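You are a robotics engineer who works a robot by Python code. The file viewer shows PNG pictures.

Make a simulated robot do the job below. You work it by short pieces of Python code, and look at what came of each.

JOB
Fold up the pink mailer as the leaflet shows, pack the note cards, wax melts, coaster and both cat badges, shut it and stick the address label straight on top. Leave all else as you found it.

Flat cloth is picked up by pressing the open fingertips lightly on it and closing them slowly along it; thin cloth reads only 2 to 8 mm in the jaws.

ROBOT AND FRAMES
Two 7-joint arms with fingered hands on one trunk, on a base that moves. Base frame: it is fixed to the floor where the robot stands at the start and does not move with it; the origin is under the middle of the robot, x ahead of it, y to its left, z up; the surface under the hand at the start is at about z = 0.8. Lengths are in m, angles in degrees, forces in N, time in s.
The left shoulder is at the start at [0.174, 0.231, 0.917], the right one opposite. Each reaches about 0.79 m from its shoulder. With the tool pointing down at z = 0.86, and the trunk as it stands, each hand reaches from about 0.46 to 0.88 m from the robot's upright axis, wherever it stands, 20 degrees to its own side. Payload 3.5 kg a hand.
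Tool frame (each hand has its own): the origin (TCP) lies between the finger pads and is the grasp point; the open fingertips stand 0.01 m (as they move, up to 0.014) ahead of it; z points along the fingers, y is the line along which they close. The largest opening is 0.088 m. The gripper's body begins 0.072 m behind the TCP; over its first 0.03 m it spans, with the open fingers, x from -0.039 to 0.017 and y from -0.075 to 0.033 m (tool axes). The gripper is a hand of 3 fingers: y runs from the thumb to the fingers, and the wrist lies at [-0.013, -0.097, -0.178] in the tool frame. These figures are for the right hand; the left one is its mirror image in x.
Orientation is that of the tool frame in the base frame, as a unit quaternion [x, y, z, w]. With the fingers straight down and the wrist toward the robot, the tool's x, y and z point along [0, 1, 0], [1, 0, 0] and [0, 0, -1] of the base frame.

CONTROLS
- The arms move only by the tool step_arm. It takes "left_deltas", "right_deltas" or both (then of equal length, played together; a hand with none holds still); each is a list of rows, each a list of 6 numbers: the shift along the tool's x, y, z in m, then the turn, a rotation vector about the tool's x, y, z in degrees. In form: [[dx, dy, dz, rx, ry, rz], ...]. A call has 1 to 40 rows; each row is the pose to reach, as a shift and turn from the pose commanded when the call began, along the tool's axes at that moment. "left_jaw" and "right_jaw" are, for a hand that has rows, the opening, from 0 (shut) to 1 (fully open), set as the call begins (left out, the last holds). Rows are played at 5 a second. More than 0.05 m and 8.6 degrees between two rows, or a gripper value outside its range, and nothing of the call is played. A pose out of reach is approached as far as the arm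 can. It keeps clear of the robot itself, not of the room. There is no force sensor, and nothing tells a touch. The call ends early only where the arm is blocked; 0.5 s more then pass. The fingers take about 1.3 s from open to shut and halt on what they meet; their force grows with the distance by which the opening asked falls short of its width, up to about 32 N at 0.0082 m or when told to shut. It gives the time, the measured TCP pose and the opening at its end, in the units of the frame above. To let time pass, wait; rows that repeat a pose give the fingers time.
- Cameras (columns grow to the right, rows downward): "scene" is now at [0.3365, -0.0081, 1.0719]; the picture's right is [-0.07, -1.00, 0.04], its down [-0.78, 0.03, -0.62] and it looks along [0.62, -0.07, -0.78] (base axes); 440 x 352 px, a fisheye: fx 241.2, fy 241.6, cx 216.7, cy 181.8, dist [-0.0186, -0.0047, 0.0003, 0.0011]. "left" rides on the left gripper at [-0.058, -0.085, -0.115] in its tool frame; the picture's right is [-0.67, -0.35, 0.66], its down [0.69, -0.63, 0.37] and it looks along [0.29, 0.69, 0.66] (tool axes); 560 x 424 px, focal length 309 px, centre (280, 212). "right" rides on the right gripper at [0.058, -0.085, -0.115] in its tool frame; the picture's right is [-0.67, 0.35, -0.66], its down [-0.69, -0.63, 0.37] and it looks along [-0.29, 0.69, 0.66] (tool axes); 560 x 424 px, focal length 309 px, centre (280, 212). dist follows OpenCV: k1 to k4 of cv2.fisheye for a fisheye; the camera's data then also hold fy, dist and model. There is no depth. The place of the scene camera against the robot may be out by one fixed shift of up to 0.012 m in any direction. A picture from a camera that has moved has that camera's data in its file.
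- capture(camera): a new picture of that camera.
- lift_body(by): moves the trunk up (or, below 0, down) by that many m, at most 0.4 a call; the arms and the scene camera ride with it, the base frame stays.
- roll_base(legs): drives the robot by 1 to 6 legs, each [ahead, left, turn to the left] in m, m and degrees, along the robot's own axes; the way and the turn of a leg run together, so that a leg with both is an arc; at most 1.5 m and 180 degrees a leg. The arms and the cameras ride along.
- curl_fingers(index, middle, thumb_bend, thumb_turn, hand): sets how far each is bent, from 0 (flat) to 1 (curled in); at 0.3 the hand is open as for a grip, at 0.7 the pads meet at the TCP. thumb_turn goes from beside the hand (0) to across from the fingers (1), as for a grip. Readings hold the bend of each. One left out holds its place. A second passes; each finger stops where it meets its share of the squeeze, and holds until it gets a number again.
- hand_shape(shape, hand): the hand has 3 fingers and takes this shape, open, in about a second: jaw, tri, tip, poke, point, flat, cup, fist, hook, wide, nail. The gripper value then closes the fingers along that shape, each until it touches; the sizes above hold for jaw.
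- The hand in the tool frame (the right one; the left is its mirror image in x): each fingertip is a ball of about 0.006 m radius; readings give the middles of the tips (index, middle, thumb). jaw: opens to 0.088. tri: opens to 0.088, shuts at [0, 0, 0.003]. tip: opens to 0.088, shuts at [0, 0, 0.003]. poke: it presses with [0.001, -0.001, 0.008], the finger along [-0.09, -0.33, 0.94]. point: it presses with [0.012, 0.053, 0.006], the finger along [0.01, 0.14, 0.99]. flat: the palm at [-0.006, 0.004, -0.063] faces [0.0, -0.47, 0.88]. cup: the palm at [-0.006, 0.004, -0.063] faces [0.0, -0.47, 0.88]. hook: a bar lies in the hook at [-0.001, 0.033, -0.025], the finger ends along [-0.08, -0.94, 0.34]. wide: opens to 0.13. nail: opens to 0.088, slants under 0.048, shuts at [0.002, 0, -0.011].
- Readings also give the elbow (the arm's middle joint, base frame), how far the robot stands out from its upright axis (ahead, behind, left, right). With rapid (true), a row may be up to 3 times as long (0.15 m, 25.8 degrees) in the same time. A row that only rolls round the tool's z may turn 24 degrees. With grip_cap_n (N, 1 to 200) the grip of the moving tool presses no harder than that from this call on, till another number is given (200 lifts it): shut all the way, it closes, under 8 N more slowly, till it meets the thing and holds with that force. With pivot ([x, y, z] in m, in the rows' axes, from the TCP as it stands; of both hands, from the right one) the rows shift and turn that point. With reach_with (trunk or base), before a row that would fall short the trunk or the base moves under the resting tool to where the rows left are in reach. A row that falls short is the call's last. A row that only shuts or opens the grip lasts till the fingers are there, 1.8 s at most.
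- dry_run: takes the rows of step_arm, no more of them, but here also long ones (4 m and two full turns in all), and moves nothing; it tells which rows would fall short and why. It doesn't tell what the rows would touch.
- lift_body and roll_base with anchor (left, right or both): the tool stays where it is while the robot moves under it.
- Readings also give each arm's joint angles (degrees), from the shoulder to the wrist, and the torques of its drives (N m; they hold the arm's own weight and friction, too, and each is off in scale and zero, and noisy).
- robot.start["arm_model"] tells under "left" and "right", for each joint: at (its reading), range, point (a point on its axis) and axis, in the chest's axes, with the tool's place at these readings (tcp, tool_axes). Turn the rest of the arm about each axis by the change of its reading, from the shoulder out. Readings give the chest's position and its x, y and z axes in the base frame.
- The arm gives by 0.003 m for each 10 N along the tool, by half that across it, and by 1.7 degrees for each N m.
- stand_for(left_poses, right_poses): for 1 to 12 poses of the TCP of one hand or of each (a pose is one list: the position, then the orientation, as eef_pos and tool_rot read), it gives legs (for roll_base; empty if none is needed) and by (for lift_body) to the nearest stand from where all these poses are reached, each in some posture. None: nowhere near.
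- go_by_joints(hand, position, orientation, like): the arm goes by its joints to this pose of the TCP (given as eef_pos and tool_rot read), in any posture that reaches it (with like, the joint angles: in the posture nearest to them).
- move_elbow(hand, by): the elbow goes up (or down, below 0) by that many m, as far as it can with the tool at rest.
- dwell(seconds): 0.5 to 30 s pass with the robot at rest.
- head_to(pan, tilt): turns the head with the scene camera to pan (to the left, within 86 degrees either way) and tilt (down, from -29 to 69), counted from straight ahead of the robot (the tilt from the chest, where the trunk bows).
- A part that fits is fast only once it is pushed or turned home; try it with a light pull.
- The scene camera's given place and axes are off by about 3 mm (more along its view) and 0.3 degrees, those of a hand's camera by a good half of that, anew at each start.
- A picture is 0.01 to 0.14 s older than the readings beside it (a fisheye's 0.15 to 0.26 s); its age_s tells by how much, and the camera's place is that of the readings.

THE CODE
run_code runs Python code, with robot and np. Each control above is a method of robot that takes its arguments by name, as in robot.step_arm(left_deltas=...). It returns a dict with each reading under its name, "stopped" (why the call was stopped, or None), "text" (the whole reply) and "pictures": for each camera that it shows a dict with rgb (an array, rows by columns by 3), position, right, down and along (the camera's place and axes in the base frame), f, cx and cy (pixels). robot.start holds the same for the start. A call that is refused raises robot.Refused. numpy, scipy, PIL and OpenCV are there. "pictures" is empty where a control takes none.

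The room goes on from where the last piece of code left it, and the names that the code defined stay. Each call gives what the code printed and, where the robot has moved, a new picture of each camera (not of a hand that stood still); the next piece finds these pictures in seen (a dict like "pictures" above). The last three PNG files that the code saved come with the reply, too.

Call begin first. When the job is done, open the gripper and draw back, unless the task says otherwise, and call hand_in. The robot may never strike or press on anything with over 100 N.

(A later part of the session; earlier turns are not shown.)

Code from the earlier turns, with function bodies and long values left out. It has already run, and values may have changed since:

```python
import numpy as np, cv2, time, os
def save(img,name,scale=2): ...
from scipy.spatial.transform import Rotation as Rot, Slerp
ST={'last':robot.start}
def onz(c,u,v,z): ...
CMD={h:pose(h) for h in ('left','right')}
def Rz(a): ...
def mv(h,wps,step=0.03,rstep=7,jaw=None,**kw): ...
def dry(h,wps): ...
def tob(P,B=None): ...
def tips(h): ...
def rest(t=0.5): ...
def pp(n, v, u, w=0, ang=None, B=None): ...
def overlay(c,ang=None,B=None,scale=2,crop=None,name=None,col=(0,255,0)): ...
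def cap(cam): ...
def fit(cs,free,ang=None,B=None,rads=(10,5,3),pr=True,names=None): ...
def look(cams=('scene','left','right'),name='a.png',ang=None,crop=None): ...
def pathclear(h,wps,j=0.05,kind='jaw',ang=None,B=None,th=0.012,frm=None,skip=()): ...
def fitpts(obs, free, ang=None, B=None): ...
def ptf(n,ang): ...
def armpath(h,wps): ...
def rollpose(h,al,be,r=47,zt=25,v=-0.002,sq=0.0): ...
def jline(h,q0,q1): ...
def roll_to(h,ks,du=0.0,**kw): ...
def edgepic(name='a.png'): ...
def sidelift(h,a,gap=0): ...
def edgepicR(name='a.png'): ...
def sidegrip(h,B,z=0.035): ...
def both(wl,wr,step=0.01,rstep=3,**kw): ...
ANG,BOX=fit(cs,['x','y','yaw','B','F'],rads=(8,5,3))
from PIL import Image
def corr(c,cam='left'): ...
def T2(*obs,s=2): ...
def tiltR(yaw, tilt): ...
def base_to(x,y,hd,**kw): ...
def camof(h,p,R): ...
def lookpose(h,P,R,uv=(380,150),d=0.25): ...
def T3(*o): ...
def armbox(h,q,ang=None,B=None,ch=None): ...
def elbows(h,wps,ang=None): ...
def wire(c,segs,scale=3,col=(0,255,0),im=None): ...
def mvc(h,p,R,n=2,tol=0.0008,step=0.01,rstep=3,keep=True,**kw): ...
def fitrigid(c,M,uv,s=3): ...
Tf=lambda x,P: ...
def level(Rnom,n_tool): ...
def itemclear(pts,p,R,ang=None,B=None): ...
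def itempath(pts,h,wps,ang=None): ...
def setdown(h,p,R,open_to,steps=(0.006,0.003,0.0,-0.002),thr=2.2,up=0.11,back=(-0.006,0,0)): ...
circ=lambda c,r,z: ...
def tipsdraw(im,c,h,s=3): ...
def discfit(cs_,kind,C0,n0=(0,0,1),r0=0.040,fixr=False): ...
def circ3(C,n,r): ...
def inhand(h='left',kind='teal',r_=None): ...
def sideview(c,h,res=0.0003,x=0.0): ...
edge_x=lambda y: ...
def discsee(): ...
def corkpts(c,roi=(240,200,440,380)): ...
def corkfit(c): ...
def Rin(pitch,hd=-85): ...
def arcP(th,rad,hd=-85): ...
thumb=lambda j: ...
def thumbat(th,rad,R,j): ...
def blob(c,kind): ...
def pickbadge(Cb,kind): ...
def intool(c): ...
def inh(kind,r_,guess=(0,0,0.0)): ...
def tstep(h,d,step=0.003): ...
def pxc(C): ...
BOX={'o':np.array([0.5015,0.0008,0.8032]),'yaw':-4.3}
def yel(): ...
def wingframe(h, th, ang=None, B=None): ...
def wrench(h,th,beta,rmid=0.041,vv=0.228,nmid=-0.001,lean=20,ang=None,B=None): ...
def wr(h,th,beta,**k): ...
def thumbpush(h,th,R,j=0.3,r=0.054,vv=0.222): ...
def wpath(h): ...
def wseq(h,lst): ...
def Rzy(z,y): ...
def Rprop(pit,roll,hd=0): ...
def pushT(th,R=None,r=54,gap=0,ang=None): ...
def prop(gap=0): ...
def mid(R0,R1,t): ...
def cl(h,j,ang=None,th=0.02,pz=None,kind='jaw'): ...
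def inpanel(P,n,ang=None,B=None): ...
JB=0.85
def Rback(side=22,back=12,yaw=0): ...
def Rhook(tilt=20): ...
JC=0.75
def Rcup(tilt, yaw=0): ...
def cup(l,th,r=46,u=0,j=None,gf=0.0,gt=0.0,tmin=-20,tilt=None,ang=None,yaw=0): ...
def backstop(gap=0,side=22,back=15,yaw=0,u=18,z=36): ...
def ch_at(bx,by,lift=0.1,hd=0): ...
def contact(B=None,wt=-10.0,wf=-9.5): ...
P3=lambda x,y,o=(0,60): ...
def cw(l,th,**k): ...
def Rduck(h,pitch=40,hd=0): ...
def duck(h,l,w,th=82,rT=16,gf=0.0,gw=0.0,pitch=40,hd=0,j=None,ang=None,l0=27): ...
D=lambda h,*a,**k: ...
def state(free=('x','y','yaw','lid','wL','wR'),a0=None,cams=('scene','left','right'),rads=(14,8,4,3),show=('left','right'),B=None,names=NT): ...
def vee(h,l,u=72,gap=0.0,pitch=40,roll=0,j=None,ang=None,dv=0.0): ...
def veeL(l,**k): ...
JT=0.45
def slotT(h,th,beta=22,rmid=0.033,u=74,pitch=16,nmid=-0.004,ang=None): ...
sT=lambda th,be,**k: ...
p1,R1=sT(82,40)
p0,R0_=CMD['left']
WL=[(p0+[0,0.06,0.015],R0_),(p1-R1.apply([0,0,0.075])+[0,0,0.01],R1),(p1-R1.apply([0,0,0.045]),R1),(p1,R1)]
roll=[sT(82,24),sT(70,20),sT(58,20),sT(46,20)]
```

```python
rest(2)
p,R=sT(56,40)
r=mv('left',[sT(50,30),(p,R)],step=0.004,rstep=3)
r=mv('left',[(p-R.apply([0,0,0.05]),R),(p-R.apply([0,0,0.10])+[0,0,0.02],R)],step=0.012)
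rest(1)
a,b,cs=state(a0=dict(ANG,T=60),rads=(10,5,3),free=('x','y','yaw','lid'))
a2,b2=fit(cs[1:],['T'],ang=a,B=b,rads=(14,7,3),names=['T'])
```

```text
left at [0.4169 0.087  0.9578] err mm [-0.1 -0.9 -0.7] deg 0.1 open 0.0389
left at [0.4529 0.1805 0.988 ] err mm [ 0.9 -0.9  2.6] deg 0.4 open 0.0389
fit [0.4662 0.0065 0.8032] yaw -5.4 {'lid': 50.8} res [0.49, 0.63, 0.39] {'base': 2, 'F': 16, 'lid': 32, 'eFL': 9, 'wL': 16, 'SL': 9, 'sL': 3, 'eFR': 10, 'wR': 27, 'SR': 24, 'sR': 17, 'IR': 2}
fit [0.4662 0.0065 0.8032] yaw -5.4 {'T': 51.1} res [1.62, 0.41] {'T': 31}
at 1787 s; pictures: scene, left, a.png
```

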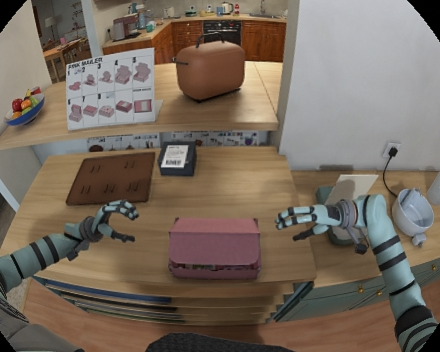

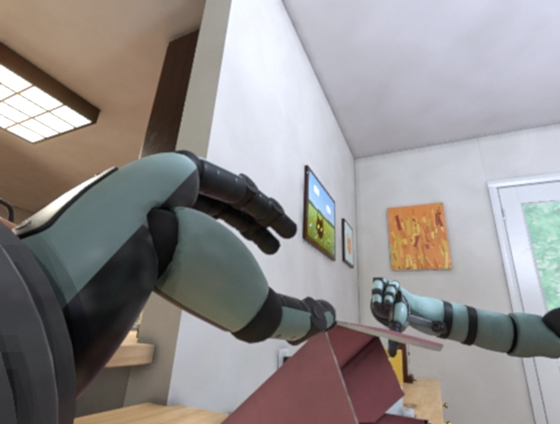

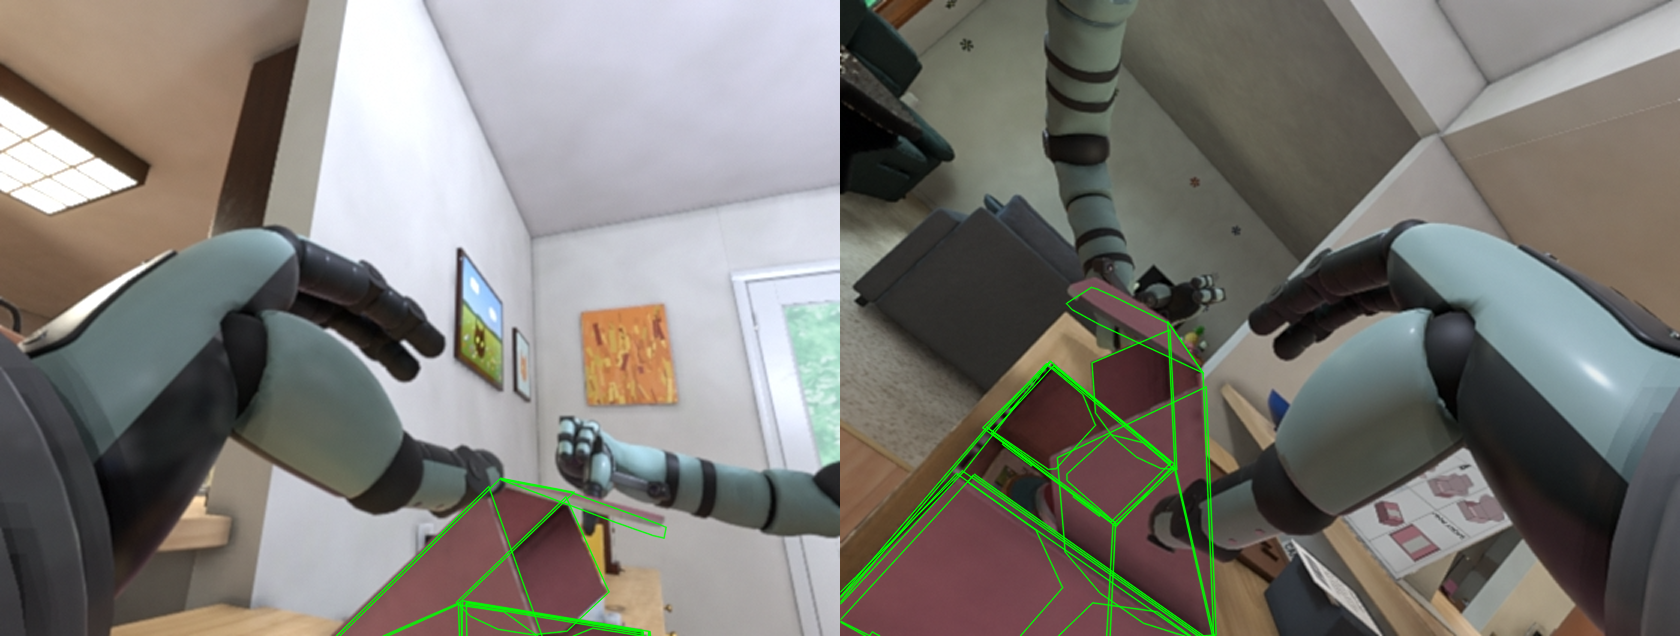

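```python
BOX.update(b); ANG.update(a); ANG['T']=52
pB,RB=backstop(0.02); p0,R0_=CMD['left']
WL=[(p0+[0.05,0.04,0.02],mid(R0_,RB,0.5)),(pB+[0.02,0.14,0.12],RB),(pB+[0.01,0.05,0.04],RB),(pB,RB)]
pathclear('left',WL,JB,th=0.022); print(dry('left',WL+[backstop(0)]).split('\n')[0]); elbows('left',WL)
UC=10
def cw(l,th,**k): return cup(l,th,**{'tmin':-30,'u':UC,'r':43,'gf':-0.001,**k})
for l,th in((51,52),(53,65),(55,80),(56,92),(57,102),(58,107),(62,108),(66,107),(70,105)):
    p,R,t,g,an=cw(l,th); tip=tob(pp('T',345,0,-3,an))*1000; top=tob(pp('F',-143,0,0,an))*1000
    print(l,th,np.round(p,3),'tilt %.0f gap %.0f'%(t,g*1000),'tip-top',np.round((tip-top)[[0,2]],1),'fingers',inpanel(p+R.apply([0,0.039,0.003]),'lid',an),end=' '); cl('right',JC,an,0.012,(p,R))
```

```text
left n=41 thumbtip/table:12@40 thumbtip/B:20@40 indextip/B:21@40
every row is in reach
left elbow zmin 1.049 end [0.42 0.33 1.07] margin 52 err 0.000 [ 53.  43. -64.  61. -59.  64.  84.] ('table', 61) ('SL', 78)
51 52 [0.437 0.019 0.959] tilt -15 gap -0 tip-top [-22.   81.3] fingers [240.1  10.   -8. ] right indextip/lid:-1 middletip/lid:-1 thumbtip/T:-0
53 65 [0.436 0.019 0.949] tilt -7 gap 0 tip-top [-20.5  60.7] fingers [236.4  10.   -8. ] right indextip/lid:-1 middletip/lid:-1 thumbtip/T:0
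55 80 [0.438 0.019 0.938] tilt -1 gap -0 tip-top [-13.   39.9] fingers [230.  10.  -8.] right indextip/lid:-1 middletip/lid:-1 thumbtip/T:0 thumb/T:11
56 92 [0.442 0.019 0.931] tilt 2 gap -0 tip-top [-3.3 27.5] fingers [222.9  10.   -8. ] right indextip/lid:-1 middletip/lid:-1 thumbtip/T:-0 thumb/T:8
57 102 [0.447 0.018 0.924] tilt 4 gap -0 tip-top [ 6.3 18.7] fingers [215.6  10.   -8. ] right indextip/lid:-1 middletip/lid:-1 thumbtip/T:-0 thumb/T:5 thumb/lid:11
58 107 [0.449 0.018 0.92 ] tilt 5 gap 0 tip-top [11.5 14. ] fingers [211.6  10.   -8. ] right indextip/lid:-1 middletip/lid:-1 thumbtip/T:0 thumb/T:3 thumb/lid:7
62 108 [0.447 0.018 0.914] tilt 8 gap 0 tip-top [11.9  4.4] fingers [210.7  10.   -8. ] right indextip/lid:-1 middletip/lid:-1 thumbtip/T:0 thumb/T:3 thumb/lid:6
66 107 [0.444 0.019 0.907] tilt 13 gap 0 tip-top [10.7 -4.6] fingers [211.6  10.   -8. ] right indextip/lid:-1 middletip/lid:-1 thumbtip/T:0 thumb/T:3 thumb/lid:7
70 105 [0.44  0.019 0.901] tilt 17 gap -0 tip-top [  8.9 -13.5] fingers [213.2  10.   -8. ] right indextip/lid:-1 middletip/lid:-1 thumbtip/T:-0 thumb/T:4 thumbtip/F:7 thumb/lid:9
at 1787 s; pictures: scene
```

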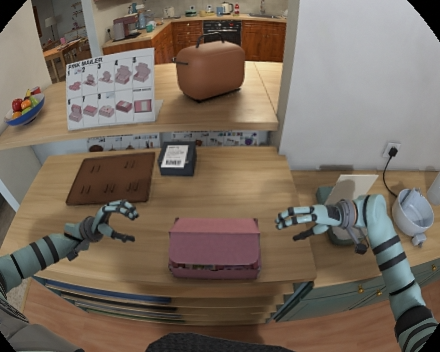

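```python
for j in(0.55,0.65):
  for l,th in((51,52),(55,80),(57,102),(58,108),(66,107),(70,105)):
    p,R,t,g,an=cw(l,th,j=j)
    print(j,l,th,np.round(p,3),'tilt %.0f'%(t),'fingers',inpanel(p+R.apply([0,0.006+0.044*j,0.003]),'lid',an)[0],end=' '); cl('right',j,an,0.014,(p,R))
def fing(l,tilt,vv,j,gf=-0.001,u=UC,ang=None):
    an=dict(ang or ANG,lid=l); R=Rcup(tilt); return pp('lid',vv,u,-9-gf*1000,an)-R.apply([-0.002,0.006+0.044*j,0.003]),R
def thwall(l):
    from scipy.optimize import brentq
    def f(th):
        an=dict(ANG,lid=l,T=th); return inpanel(pp('T',345,0,-3,an),'F',an)[2]
    return brentq(f,70,125)
for l,t in((70,25),(75,18),(80,12),(86,6),(94,0)):
    th=thwall(l); p,R=fing(l,t,228,0.62); print(l,round(th),np.round(p,3),end=' '); cl('right',0.62,dict(ANG,lid=l,T=th),0.016,(p,R))
```

```text
0.55 51 52 [0.429 0.02  0.966] tilt -6 fingers 260.7 right middletip/lid:-1 indextip/lid:-1 thumbtip/T:-0 indextip/T:10 middletip/T:10 index/lid:13 middle/lid:13
0.55 55 80 [0.428 0.02  0.946] tilt 14 fingers 254.6 right indextip/lid:-1 middletip/lid:-1 thumbtip/T:0 index/lid:12 middle/lid:12
0.55 57 102 [0.436 0.019 0.932] tilt 20 fingers 241.7 right indextip/lid:-1 middletip/lid:-1 thumbtip/T:0 thumb/T:11 index/lid:12 middle/lid:12
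0.55 58 108 [0.439 0.019 0.927] tilt 20 fingers 236.5 right indextip/lid:-1 middletip/lid:-1 thumbtip/T:-0 thumb/T:10 middle/lid:12 index/lid:12
0.55 66 107 [0.432 0.02  0.913] tilt 29 fingers 237.4 right indextip/lid:-1 middletip/lid:-1 thumbtip/T:0 thumb/T:10 index/lid:12 middle/lid:12
0.55 70 105 [0.428 0.02  0.906] tilt 33 fingers 239.2 right indextip/lid:-1 middletip/lid:-1 thumbtip/T:-0 thumbtip/F:7 thumb/T:11 middle/lid:12 index/lid:12
0.65 51 52 [0.433 0.02  0.962] tilt -11 fingers 250.1 right indextip/lid:-1 middletip/lid:-1 thumbtip/T:-0 index/lid:13 middle/lid:13
0.65 55 80 [0.433 0.02  0.942] tilt 5 fingers 241.6 right indextip/lid:-1 middletip/lid:-1 thumbtip/T:0 thumb/T:13 index/lid:13 middle/lid:13
0.65 57 102 [0.442 0.019 0.928] tilt 10 fingers 227.7 right indextip/lid:-1 middletip/lid:-1 thumbtip/T:0 thumb/T:8 index/lid:13 middle/lid:13
0.65 58 108 [0.445 0.019 0.923] tilt 11 fingers 222.7 right indextip/lid:-1 middletip/lid:-1 thumbtip/T:0 thumb/T:6 middle/lid:13 index/lid:13 thumb/lid:13
0.65 66 107 [0.438 0.019 0.91 ] tilt 19 fingers 223.6 right middletip/lid:-1 indextip/lid:-1 thumbtip/T:0 thumb/T:6 index/lid:13 middle/lid:13
0.65 70 105 [0.435 0.019 0.903] tilt 23 fingers 225.2 right indextip/lid:-1 middletip/lid:-1 thumbtip/T:-0 thumb/T:7 thumbtip/F:7 index/lid:13 middle/lid:13
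70 98 [0.434 0.022 0.904] right thumbtip/T:-6 indextip/lid:-1 middletip/lid:-1 thumb/T:4 thumbtip/F:8 index/lid:13 middle/lid:13
75 97 [0.43  0.022 0.901] right indextip/lid:-1 middletip/lid:-1 thumbtip/T:1 thumbtip/F:6 thumb/T:8 thumb/lid:12 index/lid:13 middle/lid:13
80 95 [0.426 0.022 0.897] right indextip/lid:-1 middletip/lid:-1 thumbtip/F:6 thumbtip/T:6 thumb/T:10 thumb/lid:10 thumbtip/lid:12 index/lid:13 middle/lid:13
86 92 [0.424 0.023 0.892] right indextip/lid:-1 middletip/lid:-1 thumbtip/F:5 thumbtip/T:9 thumbtip/lid:9 thumb/lid:13 thumb/T:13 index/lid:13 middle/lid:13
94 86 [0.422 0.023 0.884] right indextip/lid:-1 middletip/lid:-1 thumbtip/F:2 index/lid:11 middle/lid:11 thumbtip/lid:12 thumbtip/T:12
at 1787 s; pictures: none, as the robot has not moved
```

```python
JC=0.62
r=mv('left',WL[:2],step=0.02,rstep=5,jaw=JB)
if not r['bad']: r=mv('left',WL[2:],step=0.012)
pC,RC=cw(51,52,j=JC)[:2]; p0,R0_=CMD['right']
WR=[(p0+[0,-0.02,0.07],R0_),(np.array([0.44,-0.12,1.06]),mid(R0_,RC,0.5)),(pC+[0,-0.02,0.07],RC),(pC+[0,0,0.02],RC)]
ALL=[cw(l,th,j=JC)[:2] for l,th in((55,80),(58,107),(66,107),(70,104))]+[fing(l,t,228,JC) for l,t in((75,14),(80,6),(86,-2),(94,-10))]
pathclear('right',WR,JC,th=0.03); t=dry('right',WR+ALL); print(t.split('\n')[0]); elbows('right',WR+ALL)
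if t.startswith('every'):
    r=mv('right',WR,step=0.02,rstep=5,jaw=JC); rest(); print(ST['last']['right_joint angles'])
a,b,cs=state(a0=ANG,rads=(8,4,3),free=('x','y','yaw','lid'))
```

```text
left at [0.5898 0.1529 0.9561] err mm [ 0.1 -1.9  0.6] deg 0.1 open 0.0762
left at [0.5671 0.0112 0.8364] err mm [-2.6 -3.6  0.9] deg 0.1 open 0.0762
right n=42 indextip/lid:13@41 middletip/lid:13@41 indextip/T:16@41 middletip/T:16@41 thumbtip/T:19@41 index/lid:28@41 middle/lid:28@41 middle/T:29@41 index/T:29@41
every row is in reach
right elbow zmin 0.950 end [ 0.23 -0.22  0.98] margin 17 err 0.000 [  45.    0.  -55.  101.   59. -132.  109.] ('feederlid', 146) ('T', 42)
right at [0.4319 0.022  0.9838] err mm [0.2 2.2 0.4] deg 0.2 open 0.0552
[83.8, 16.6, -71.7, 107.1, 91.9, -117.7, 131.9]
fit [0.4697 0.0065 0.8032] yaw -6.0 {'lid': 55.3} res [0.59, 0.35, 0.45] {'base': 1, 'F': 10, 'lid': 32, 'eFL': 2, 'eBL': 1, 'wL': 13, 'SL': 4, 'sL': 13, 'eFR': 8, 'wR': 12, 'SR': 23, 'sR': 15, 'B': 17}
at 1801 s; pictures: scene, right, left, a.png
```

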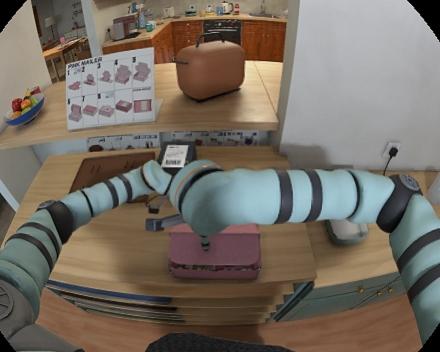

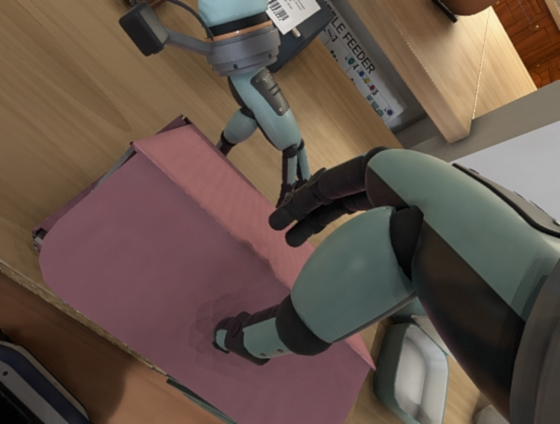

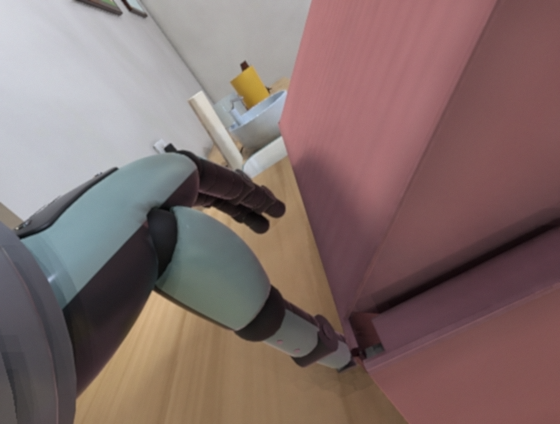

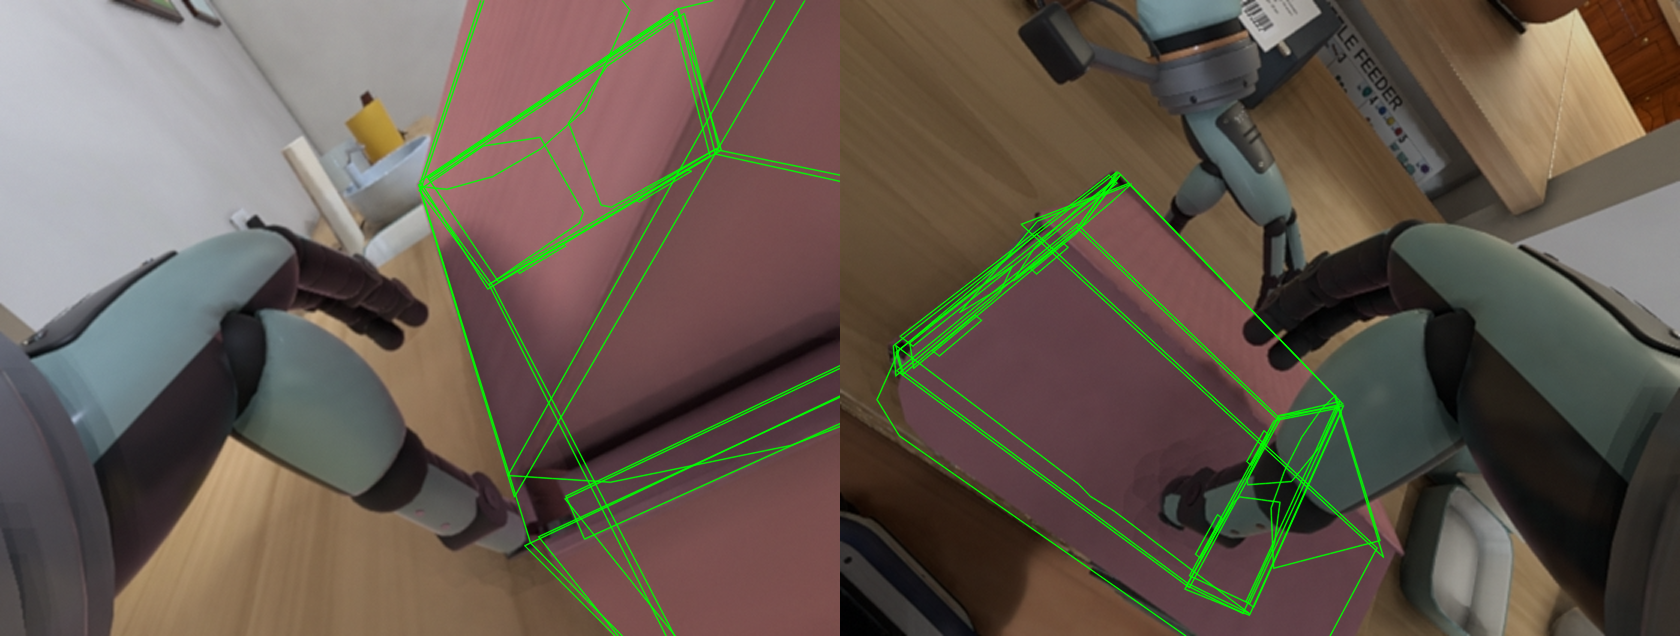

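```python
BOX['o'][:2]=[0.469,0.0064]; BOX['yaw']=-5.7; ANG['lid']=51.5
mvc('left',*backstop(0.0),n=1,keep=False,step=0.006)
def c2(l,th,**k): return cw(l,th,j=JC,**k)[:2]
r=mv('right',[c2(51.5,52,gt=0.002,gf=0.002)],step=0.006)
r=mv('right',[c2(53,65),c2(55,80),c2(56.5,93),c2(58,102),c2(59,108)],step=0.006,rstep=4)
cR=cap('right'); cL=cap('left'); cS=cap('scene')
an=contact(wf=-7.5)
Image.fromarray(np.hstack([overlay(cL,an,scale=1.5),overlay(cR,an,scale=1.5)])).save('a.png'); save(cR['rgb'][120:424,0:400],'b.png',3.5)
```

```text
left at [0.5536 0.0157 0.8372] err [ 0.8 -0.4  0.3] off [1.2 1.3 0.1] deg 0.1
right at [0.4345 0.0192 0.9663] err mm [ 0.9 -0.8  0.8] deg 0.2 open 0.0552
right at [0.4444 0.0193 0.9217] err mm [-1.   0.5 -1.2] deg 0.4 open 0.0552
contact lid 60.4 T 107.4 thumb r 43 fingers v 227
at 1809 s; pictures: scene, right, left, a.png, b.png
```

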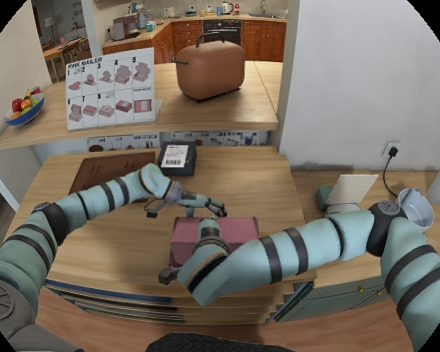

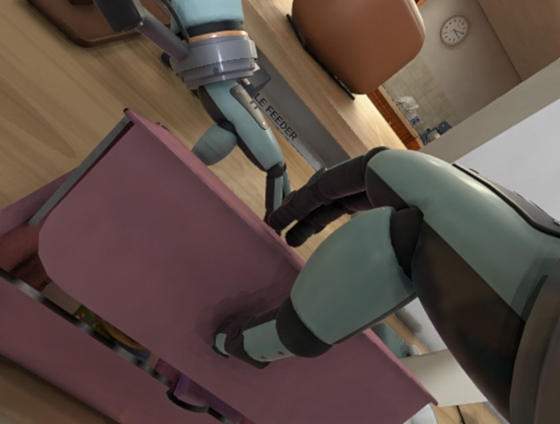

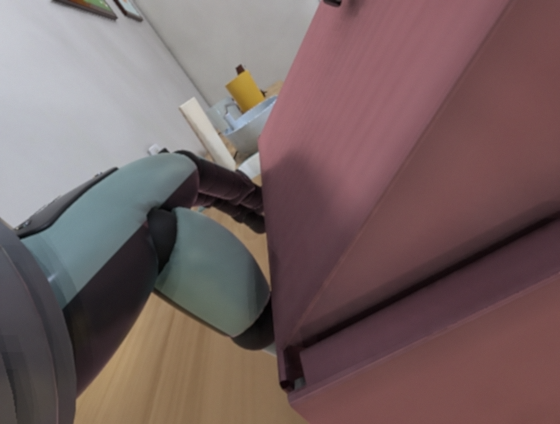

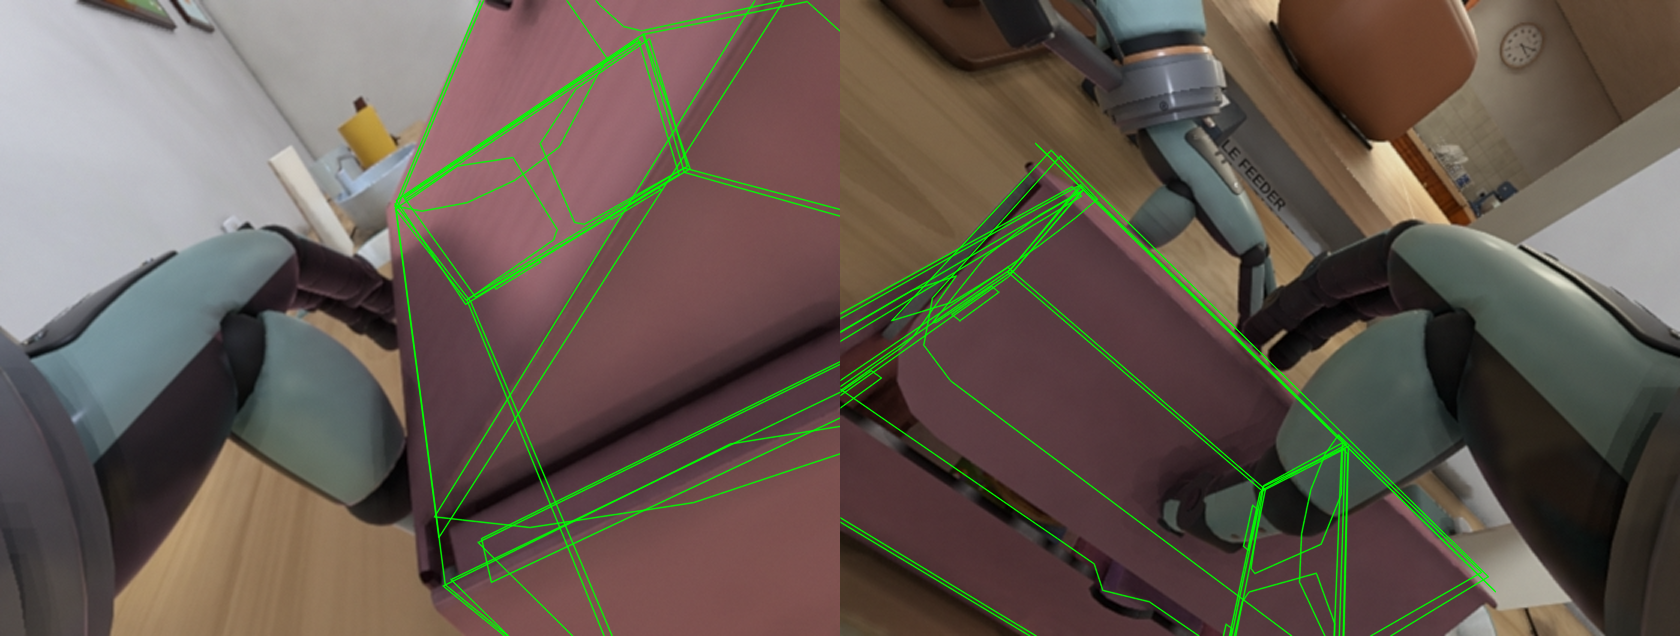

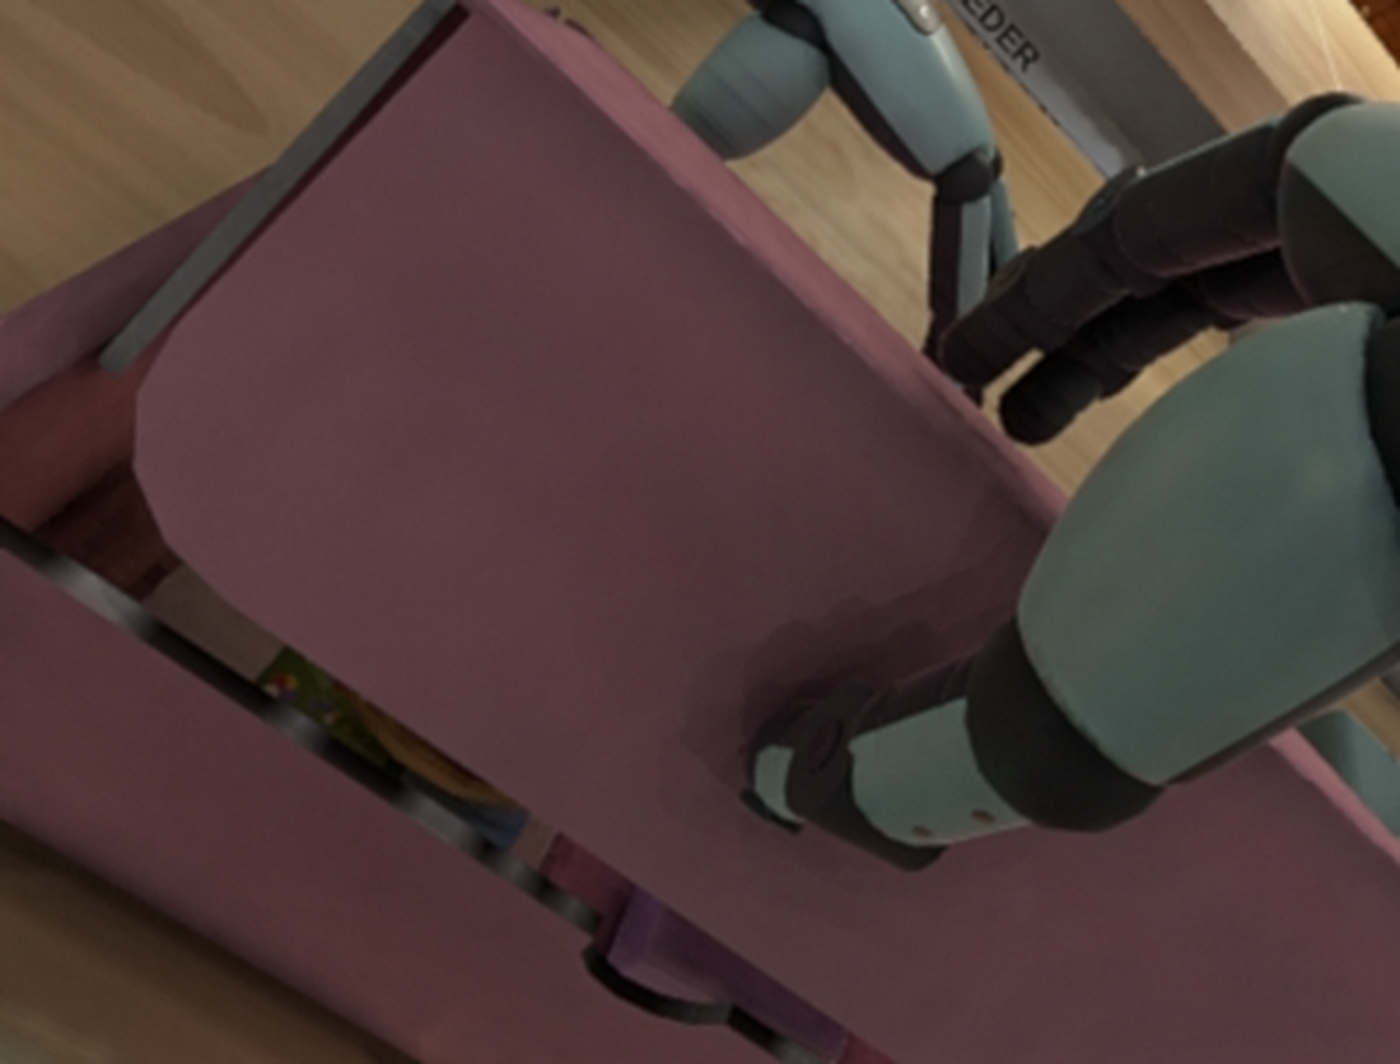

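```python
Q=lambda x,y:np.array([x/3.5-.36,120+y/3.5-.36])
obs=[(cR,np.array([127.5,110.5]),'lid',277,98,-1.5),(cR,np.array([436.5,402.5]),'lid',277,-98,-1.5),(cR,Q(195,580),'T',345,76,-3),(cR,Q(135,465),'T',341,87,-3),(cR,Q(110,365),'wL',246,163,-1.5)]
a,b=fitpts(obs,['x','y','yaw','lid','T'],ang=dict(an,lid=63,T=103))
print('thumb',inpanel(tips('right')[2],'T',a,b),[inpanel(t,'lid',a,b) for t in tips('right')[:2]])
for uu in(76,0,-76): print('tip',np.round(tob(pp('T',345,uu,-3,a,b))*1000,1))
for x,y in((0,530),(300,722),(560,905),(800,1055)):
    print('wall top mid',np.round(tob(onz(cR,*Q(x,y),0.8032+0.0725))*1000,1))
print('cam',np.round(tob(cR['position'])*1000), 'thumb',np.round(tob(tips('right')[2])*1000,1))
# tip edge on rays, for several heights
for z in(0.0745,0.078,0.082,0.086): print(z,[np.round(tob(onz(cR,*Q(x,y),0.8032+z))*1000,1)[:2] for x,y in((300,650),(640,890),(900,1060))])
overlay(cR,a,b,scale=2.5,name='a.png');
```

```text
pts [0.4673 0.0035 0.8032] yaw -5.3 {'lid': 62.3, 'T': 100.6} res [0.7, -0.0, -0.1, 0.2, 0.8, -4.0, -1.4, 3.9, -0.2, -0.1]
thumb [315.8  12.8  -4.1] [array([225.5,  18.8, -11.8]), array([225.4,   3.7, -11. ])]
tip [-68.7  72.4  79. ]
tip [-68.2  -3.6  79. ]
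tip [-67.6 -79.6  79. ]
wall top mid [-73.8  88.6  72.5]
wall top mid [-72.9  52.7  72.5]
wall top mid [-73.5  14.4  72.5]
wall top mid [-72.2 -26.3  72.5]
cam [-139.   66.  210.] thumb [-58.9   9.2 106.6]
0.0745 [array([-67.4,  58.1]), array([-67.6,   6.3]), array([-66.2, -41.8])]
0.078 [array([-69.3,  58.4]), array([-69.4,   7.8]), array([-68.1, -39. ])]
0.082 [array([-71.4,  58.6]), array([-71.5,   9.6]), array([-70.2, -35.8])]
0.086 [array([-73.5,  58.9]), array([-73.6,  11.4]), array([-72.3, -32.6])]
at 1809 s; pictures: a.png
```

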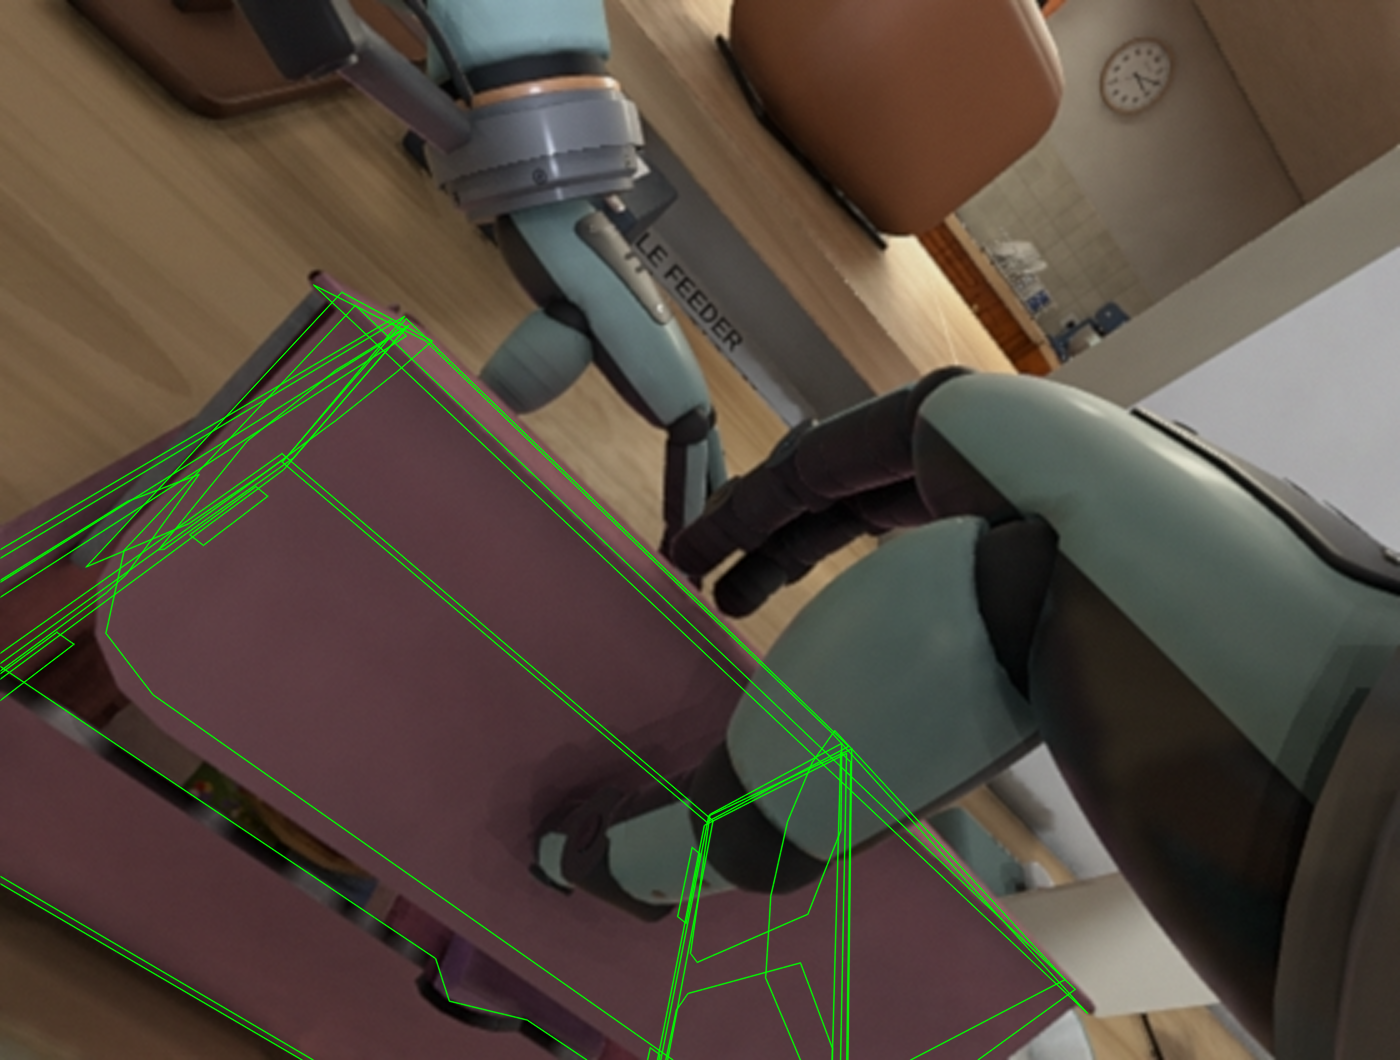

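```python
r=mv('right',[c2(60,113),c2(64,113),c2(69,112)],step=0.006,rstep=5)
cR=cap('right')
an=contact(wf=-7.5); print(np.round(tob(tips('right')[2])*1000,1))
save(cR['rgb'][120:424,0:400],'b.png',3.5)
```

```text
right at [0.4406 0.0186 0.9045] err mm [-1.  -0.6  0.6] deg 0.4 open 0.0559
contact lid 69.3 T 113.9 thumb r 43 fingers v 225
[-57.9   9.3  84.8]
at 1810 s; pictures: scene, right, b.png
```

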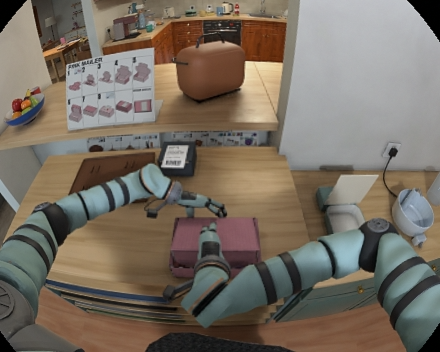

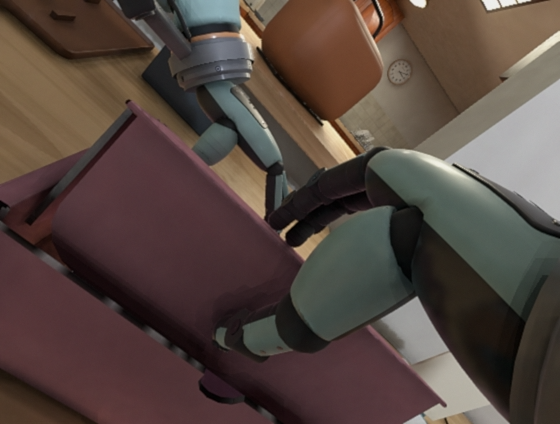

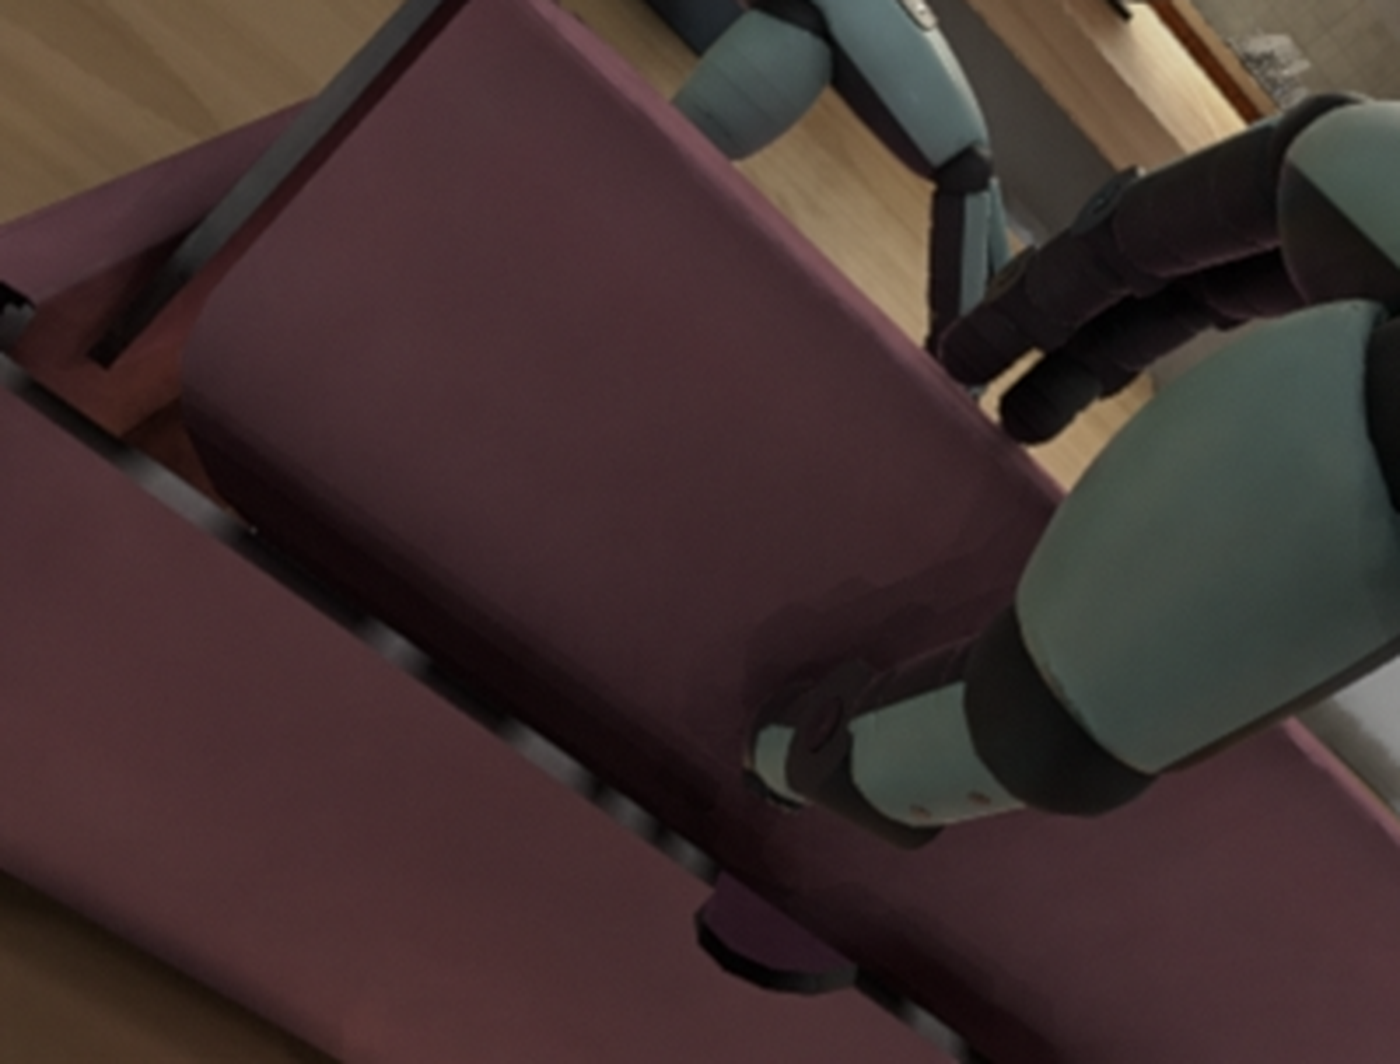

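```python
W=[fing(l,t,vv,JC) for l,t,vv in((72,19,226),(76,12,228),(81,5,231),(86,-3,234),(92,-10,237))]
r=mv('right',W,step=0.007,rstep=6)
rest()
an=dict(ANG,lid=92,T=88)
print([inpanel(t,'lid',an) for t in tips('right')[:2]],np.round([tob(t)*1000 for t in tips('right')],1))
cs=look(['left','right'],ang=an)
```

```text
right at [0.4182 0.0233 0.8935] err mm [ 0.8 -0.3  0.7] deg 0.3 open 0.0533
[array([236.5,  17.3,  -7.7]), array([236.4,   2.8,  -9.6])] [[-20.3  17.3  80.6]
 [-20.2   2.8  82.5]
 [-86.4  11.5  93.3]]
at 1813 s; pictures: scene, right, a.png
```

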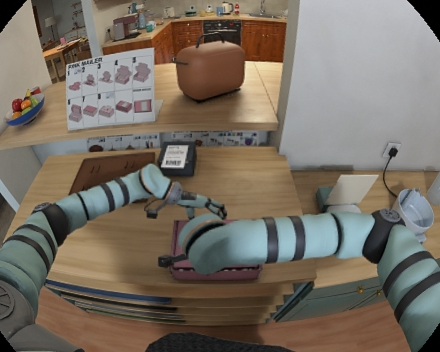

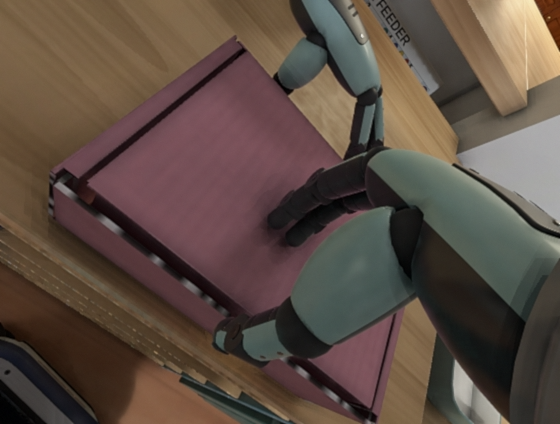

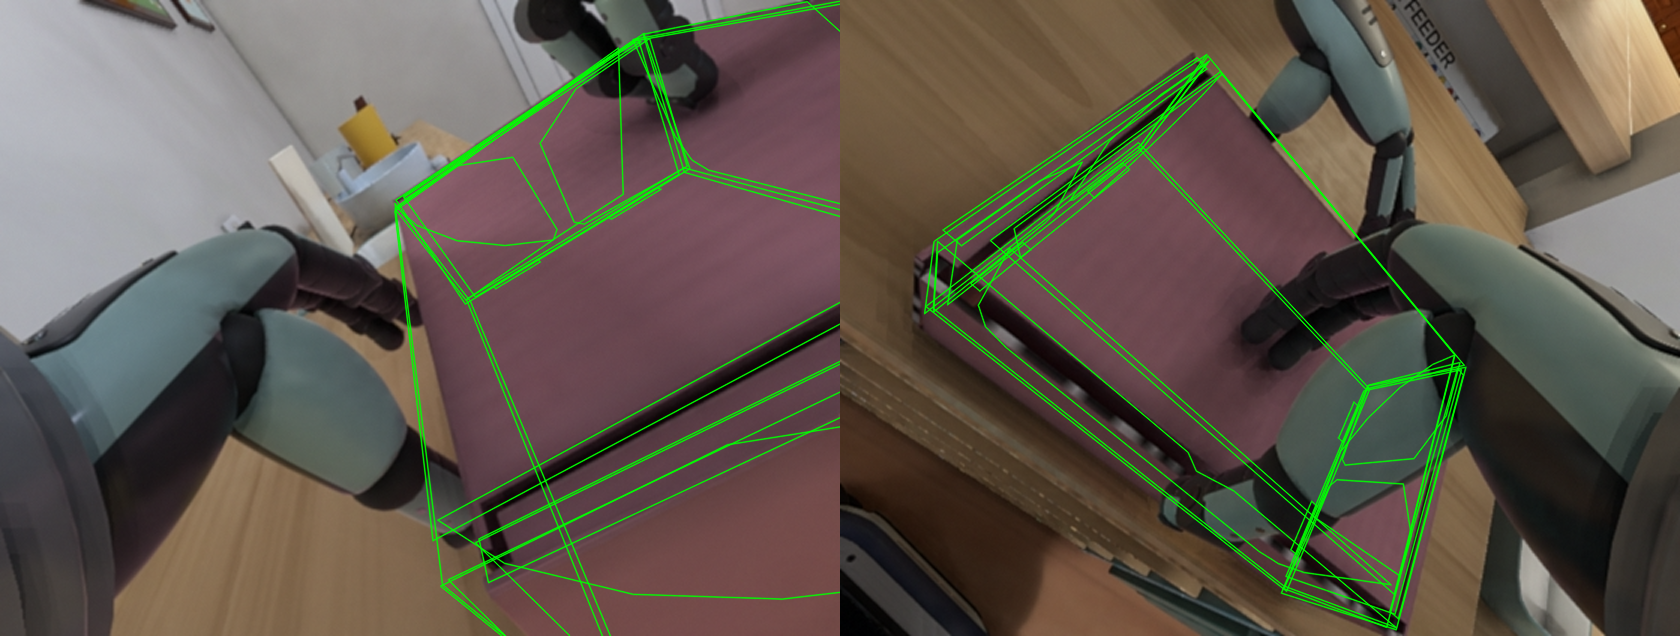

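```python
p,R=CMD['right']
mv('right',(p+[0,0,-0.002],R),step=0.002,quiet=True)
rest(12)
r=mv('right',[(p+[0,0,0.015],R),(p+[0,0,0.04],R)],step=0.004)
rest(2)
pl,Rl=CMD['left']
mv('left',[(pl+[0.02,0,0.003],Rl),(pl+[0.03,0.08,0.06],Rl)],step=0.012)
mv('right',(p+[-0.02,-0.06,0.12],R),step=0.02)
rest(1)
a,b,cs=state(a0=dict(ANG,lid=93,T=88),B={'o':np.array([0.463,0.007,0.8032]),'yaw':-5.7},rads=(10,5,3),free=('x','y','yaw','F','B'))
```

```text
right at [0.4178 0.0245 0.9324] err mm [ 0.4  0.9 -0.4] deg 0.3 open 0.0536
left at [0.5831 0.097  0.8983] err mm [-0.9 -0.4  1.4] deg 0.1 open 0.0764
right at [ 0.3968 -0.0366  1.0127] err mm [-0.6 -0.2 -0.1] deg 0.4 open 0.0536
fit [0.4642 0.0067 0.8032] yaw -3.5 {'F': 94.1, 'B': 85.8} res [0.54, 1.18, 1.18] {'base': 24, 'F': 24, 'B': 49, 'lid': 100, 'eBL': 4, 'SL': 37, 'sL': 40, 'eFR': 2, 'SR': 58, 'sR': 46, 'eBR': 10, 'IR': 21}
at 1836 s; pictures: scene, right, left, a.png
```

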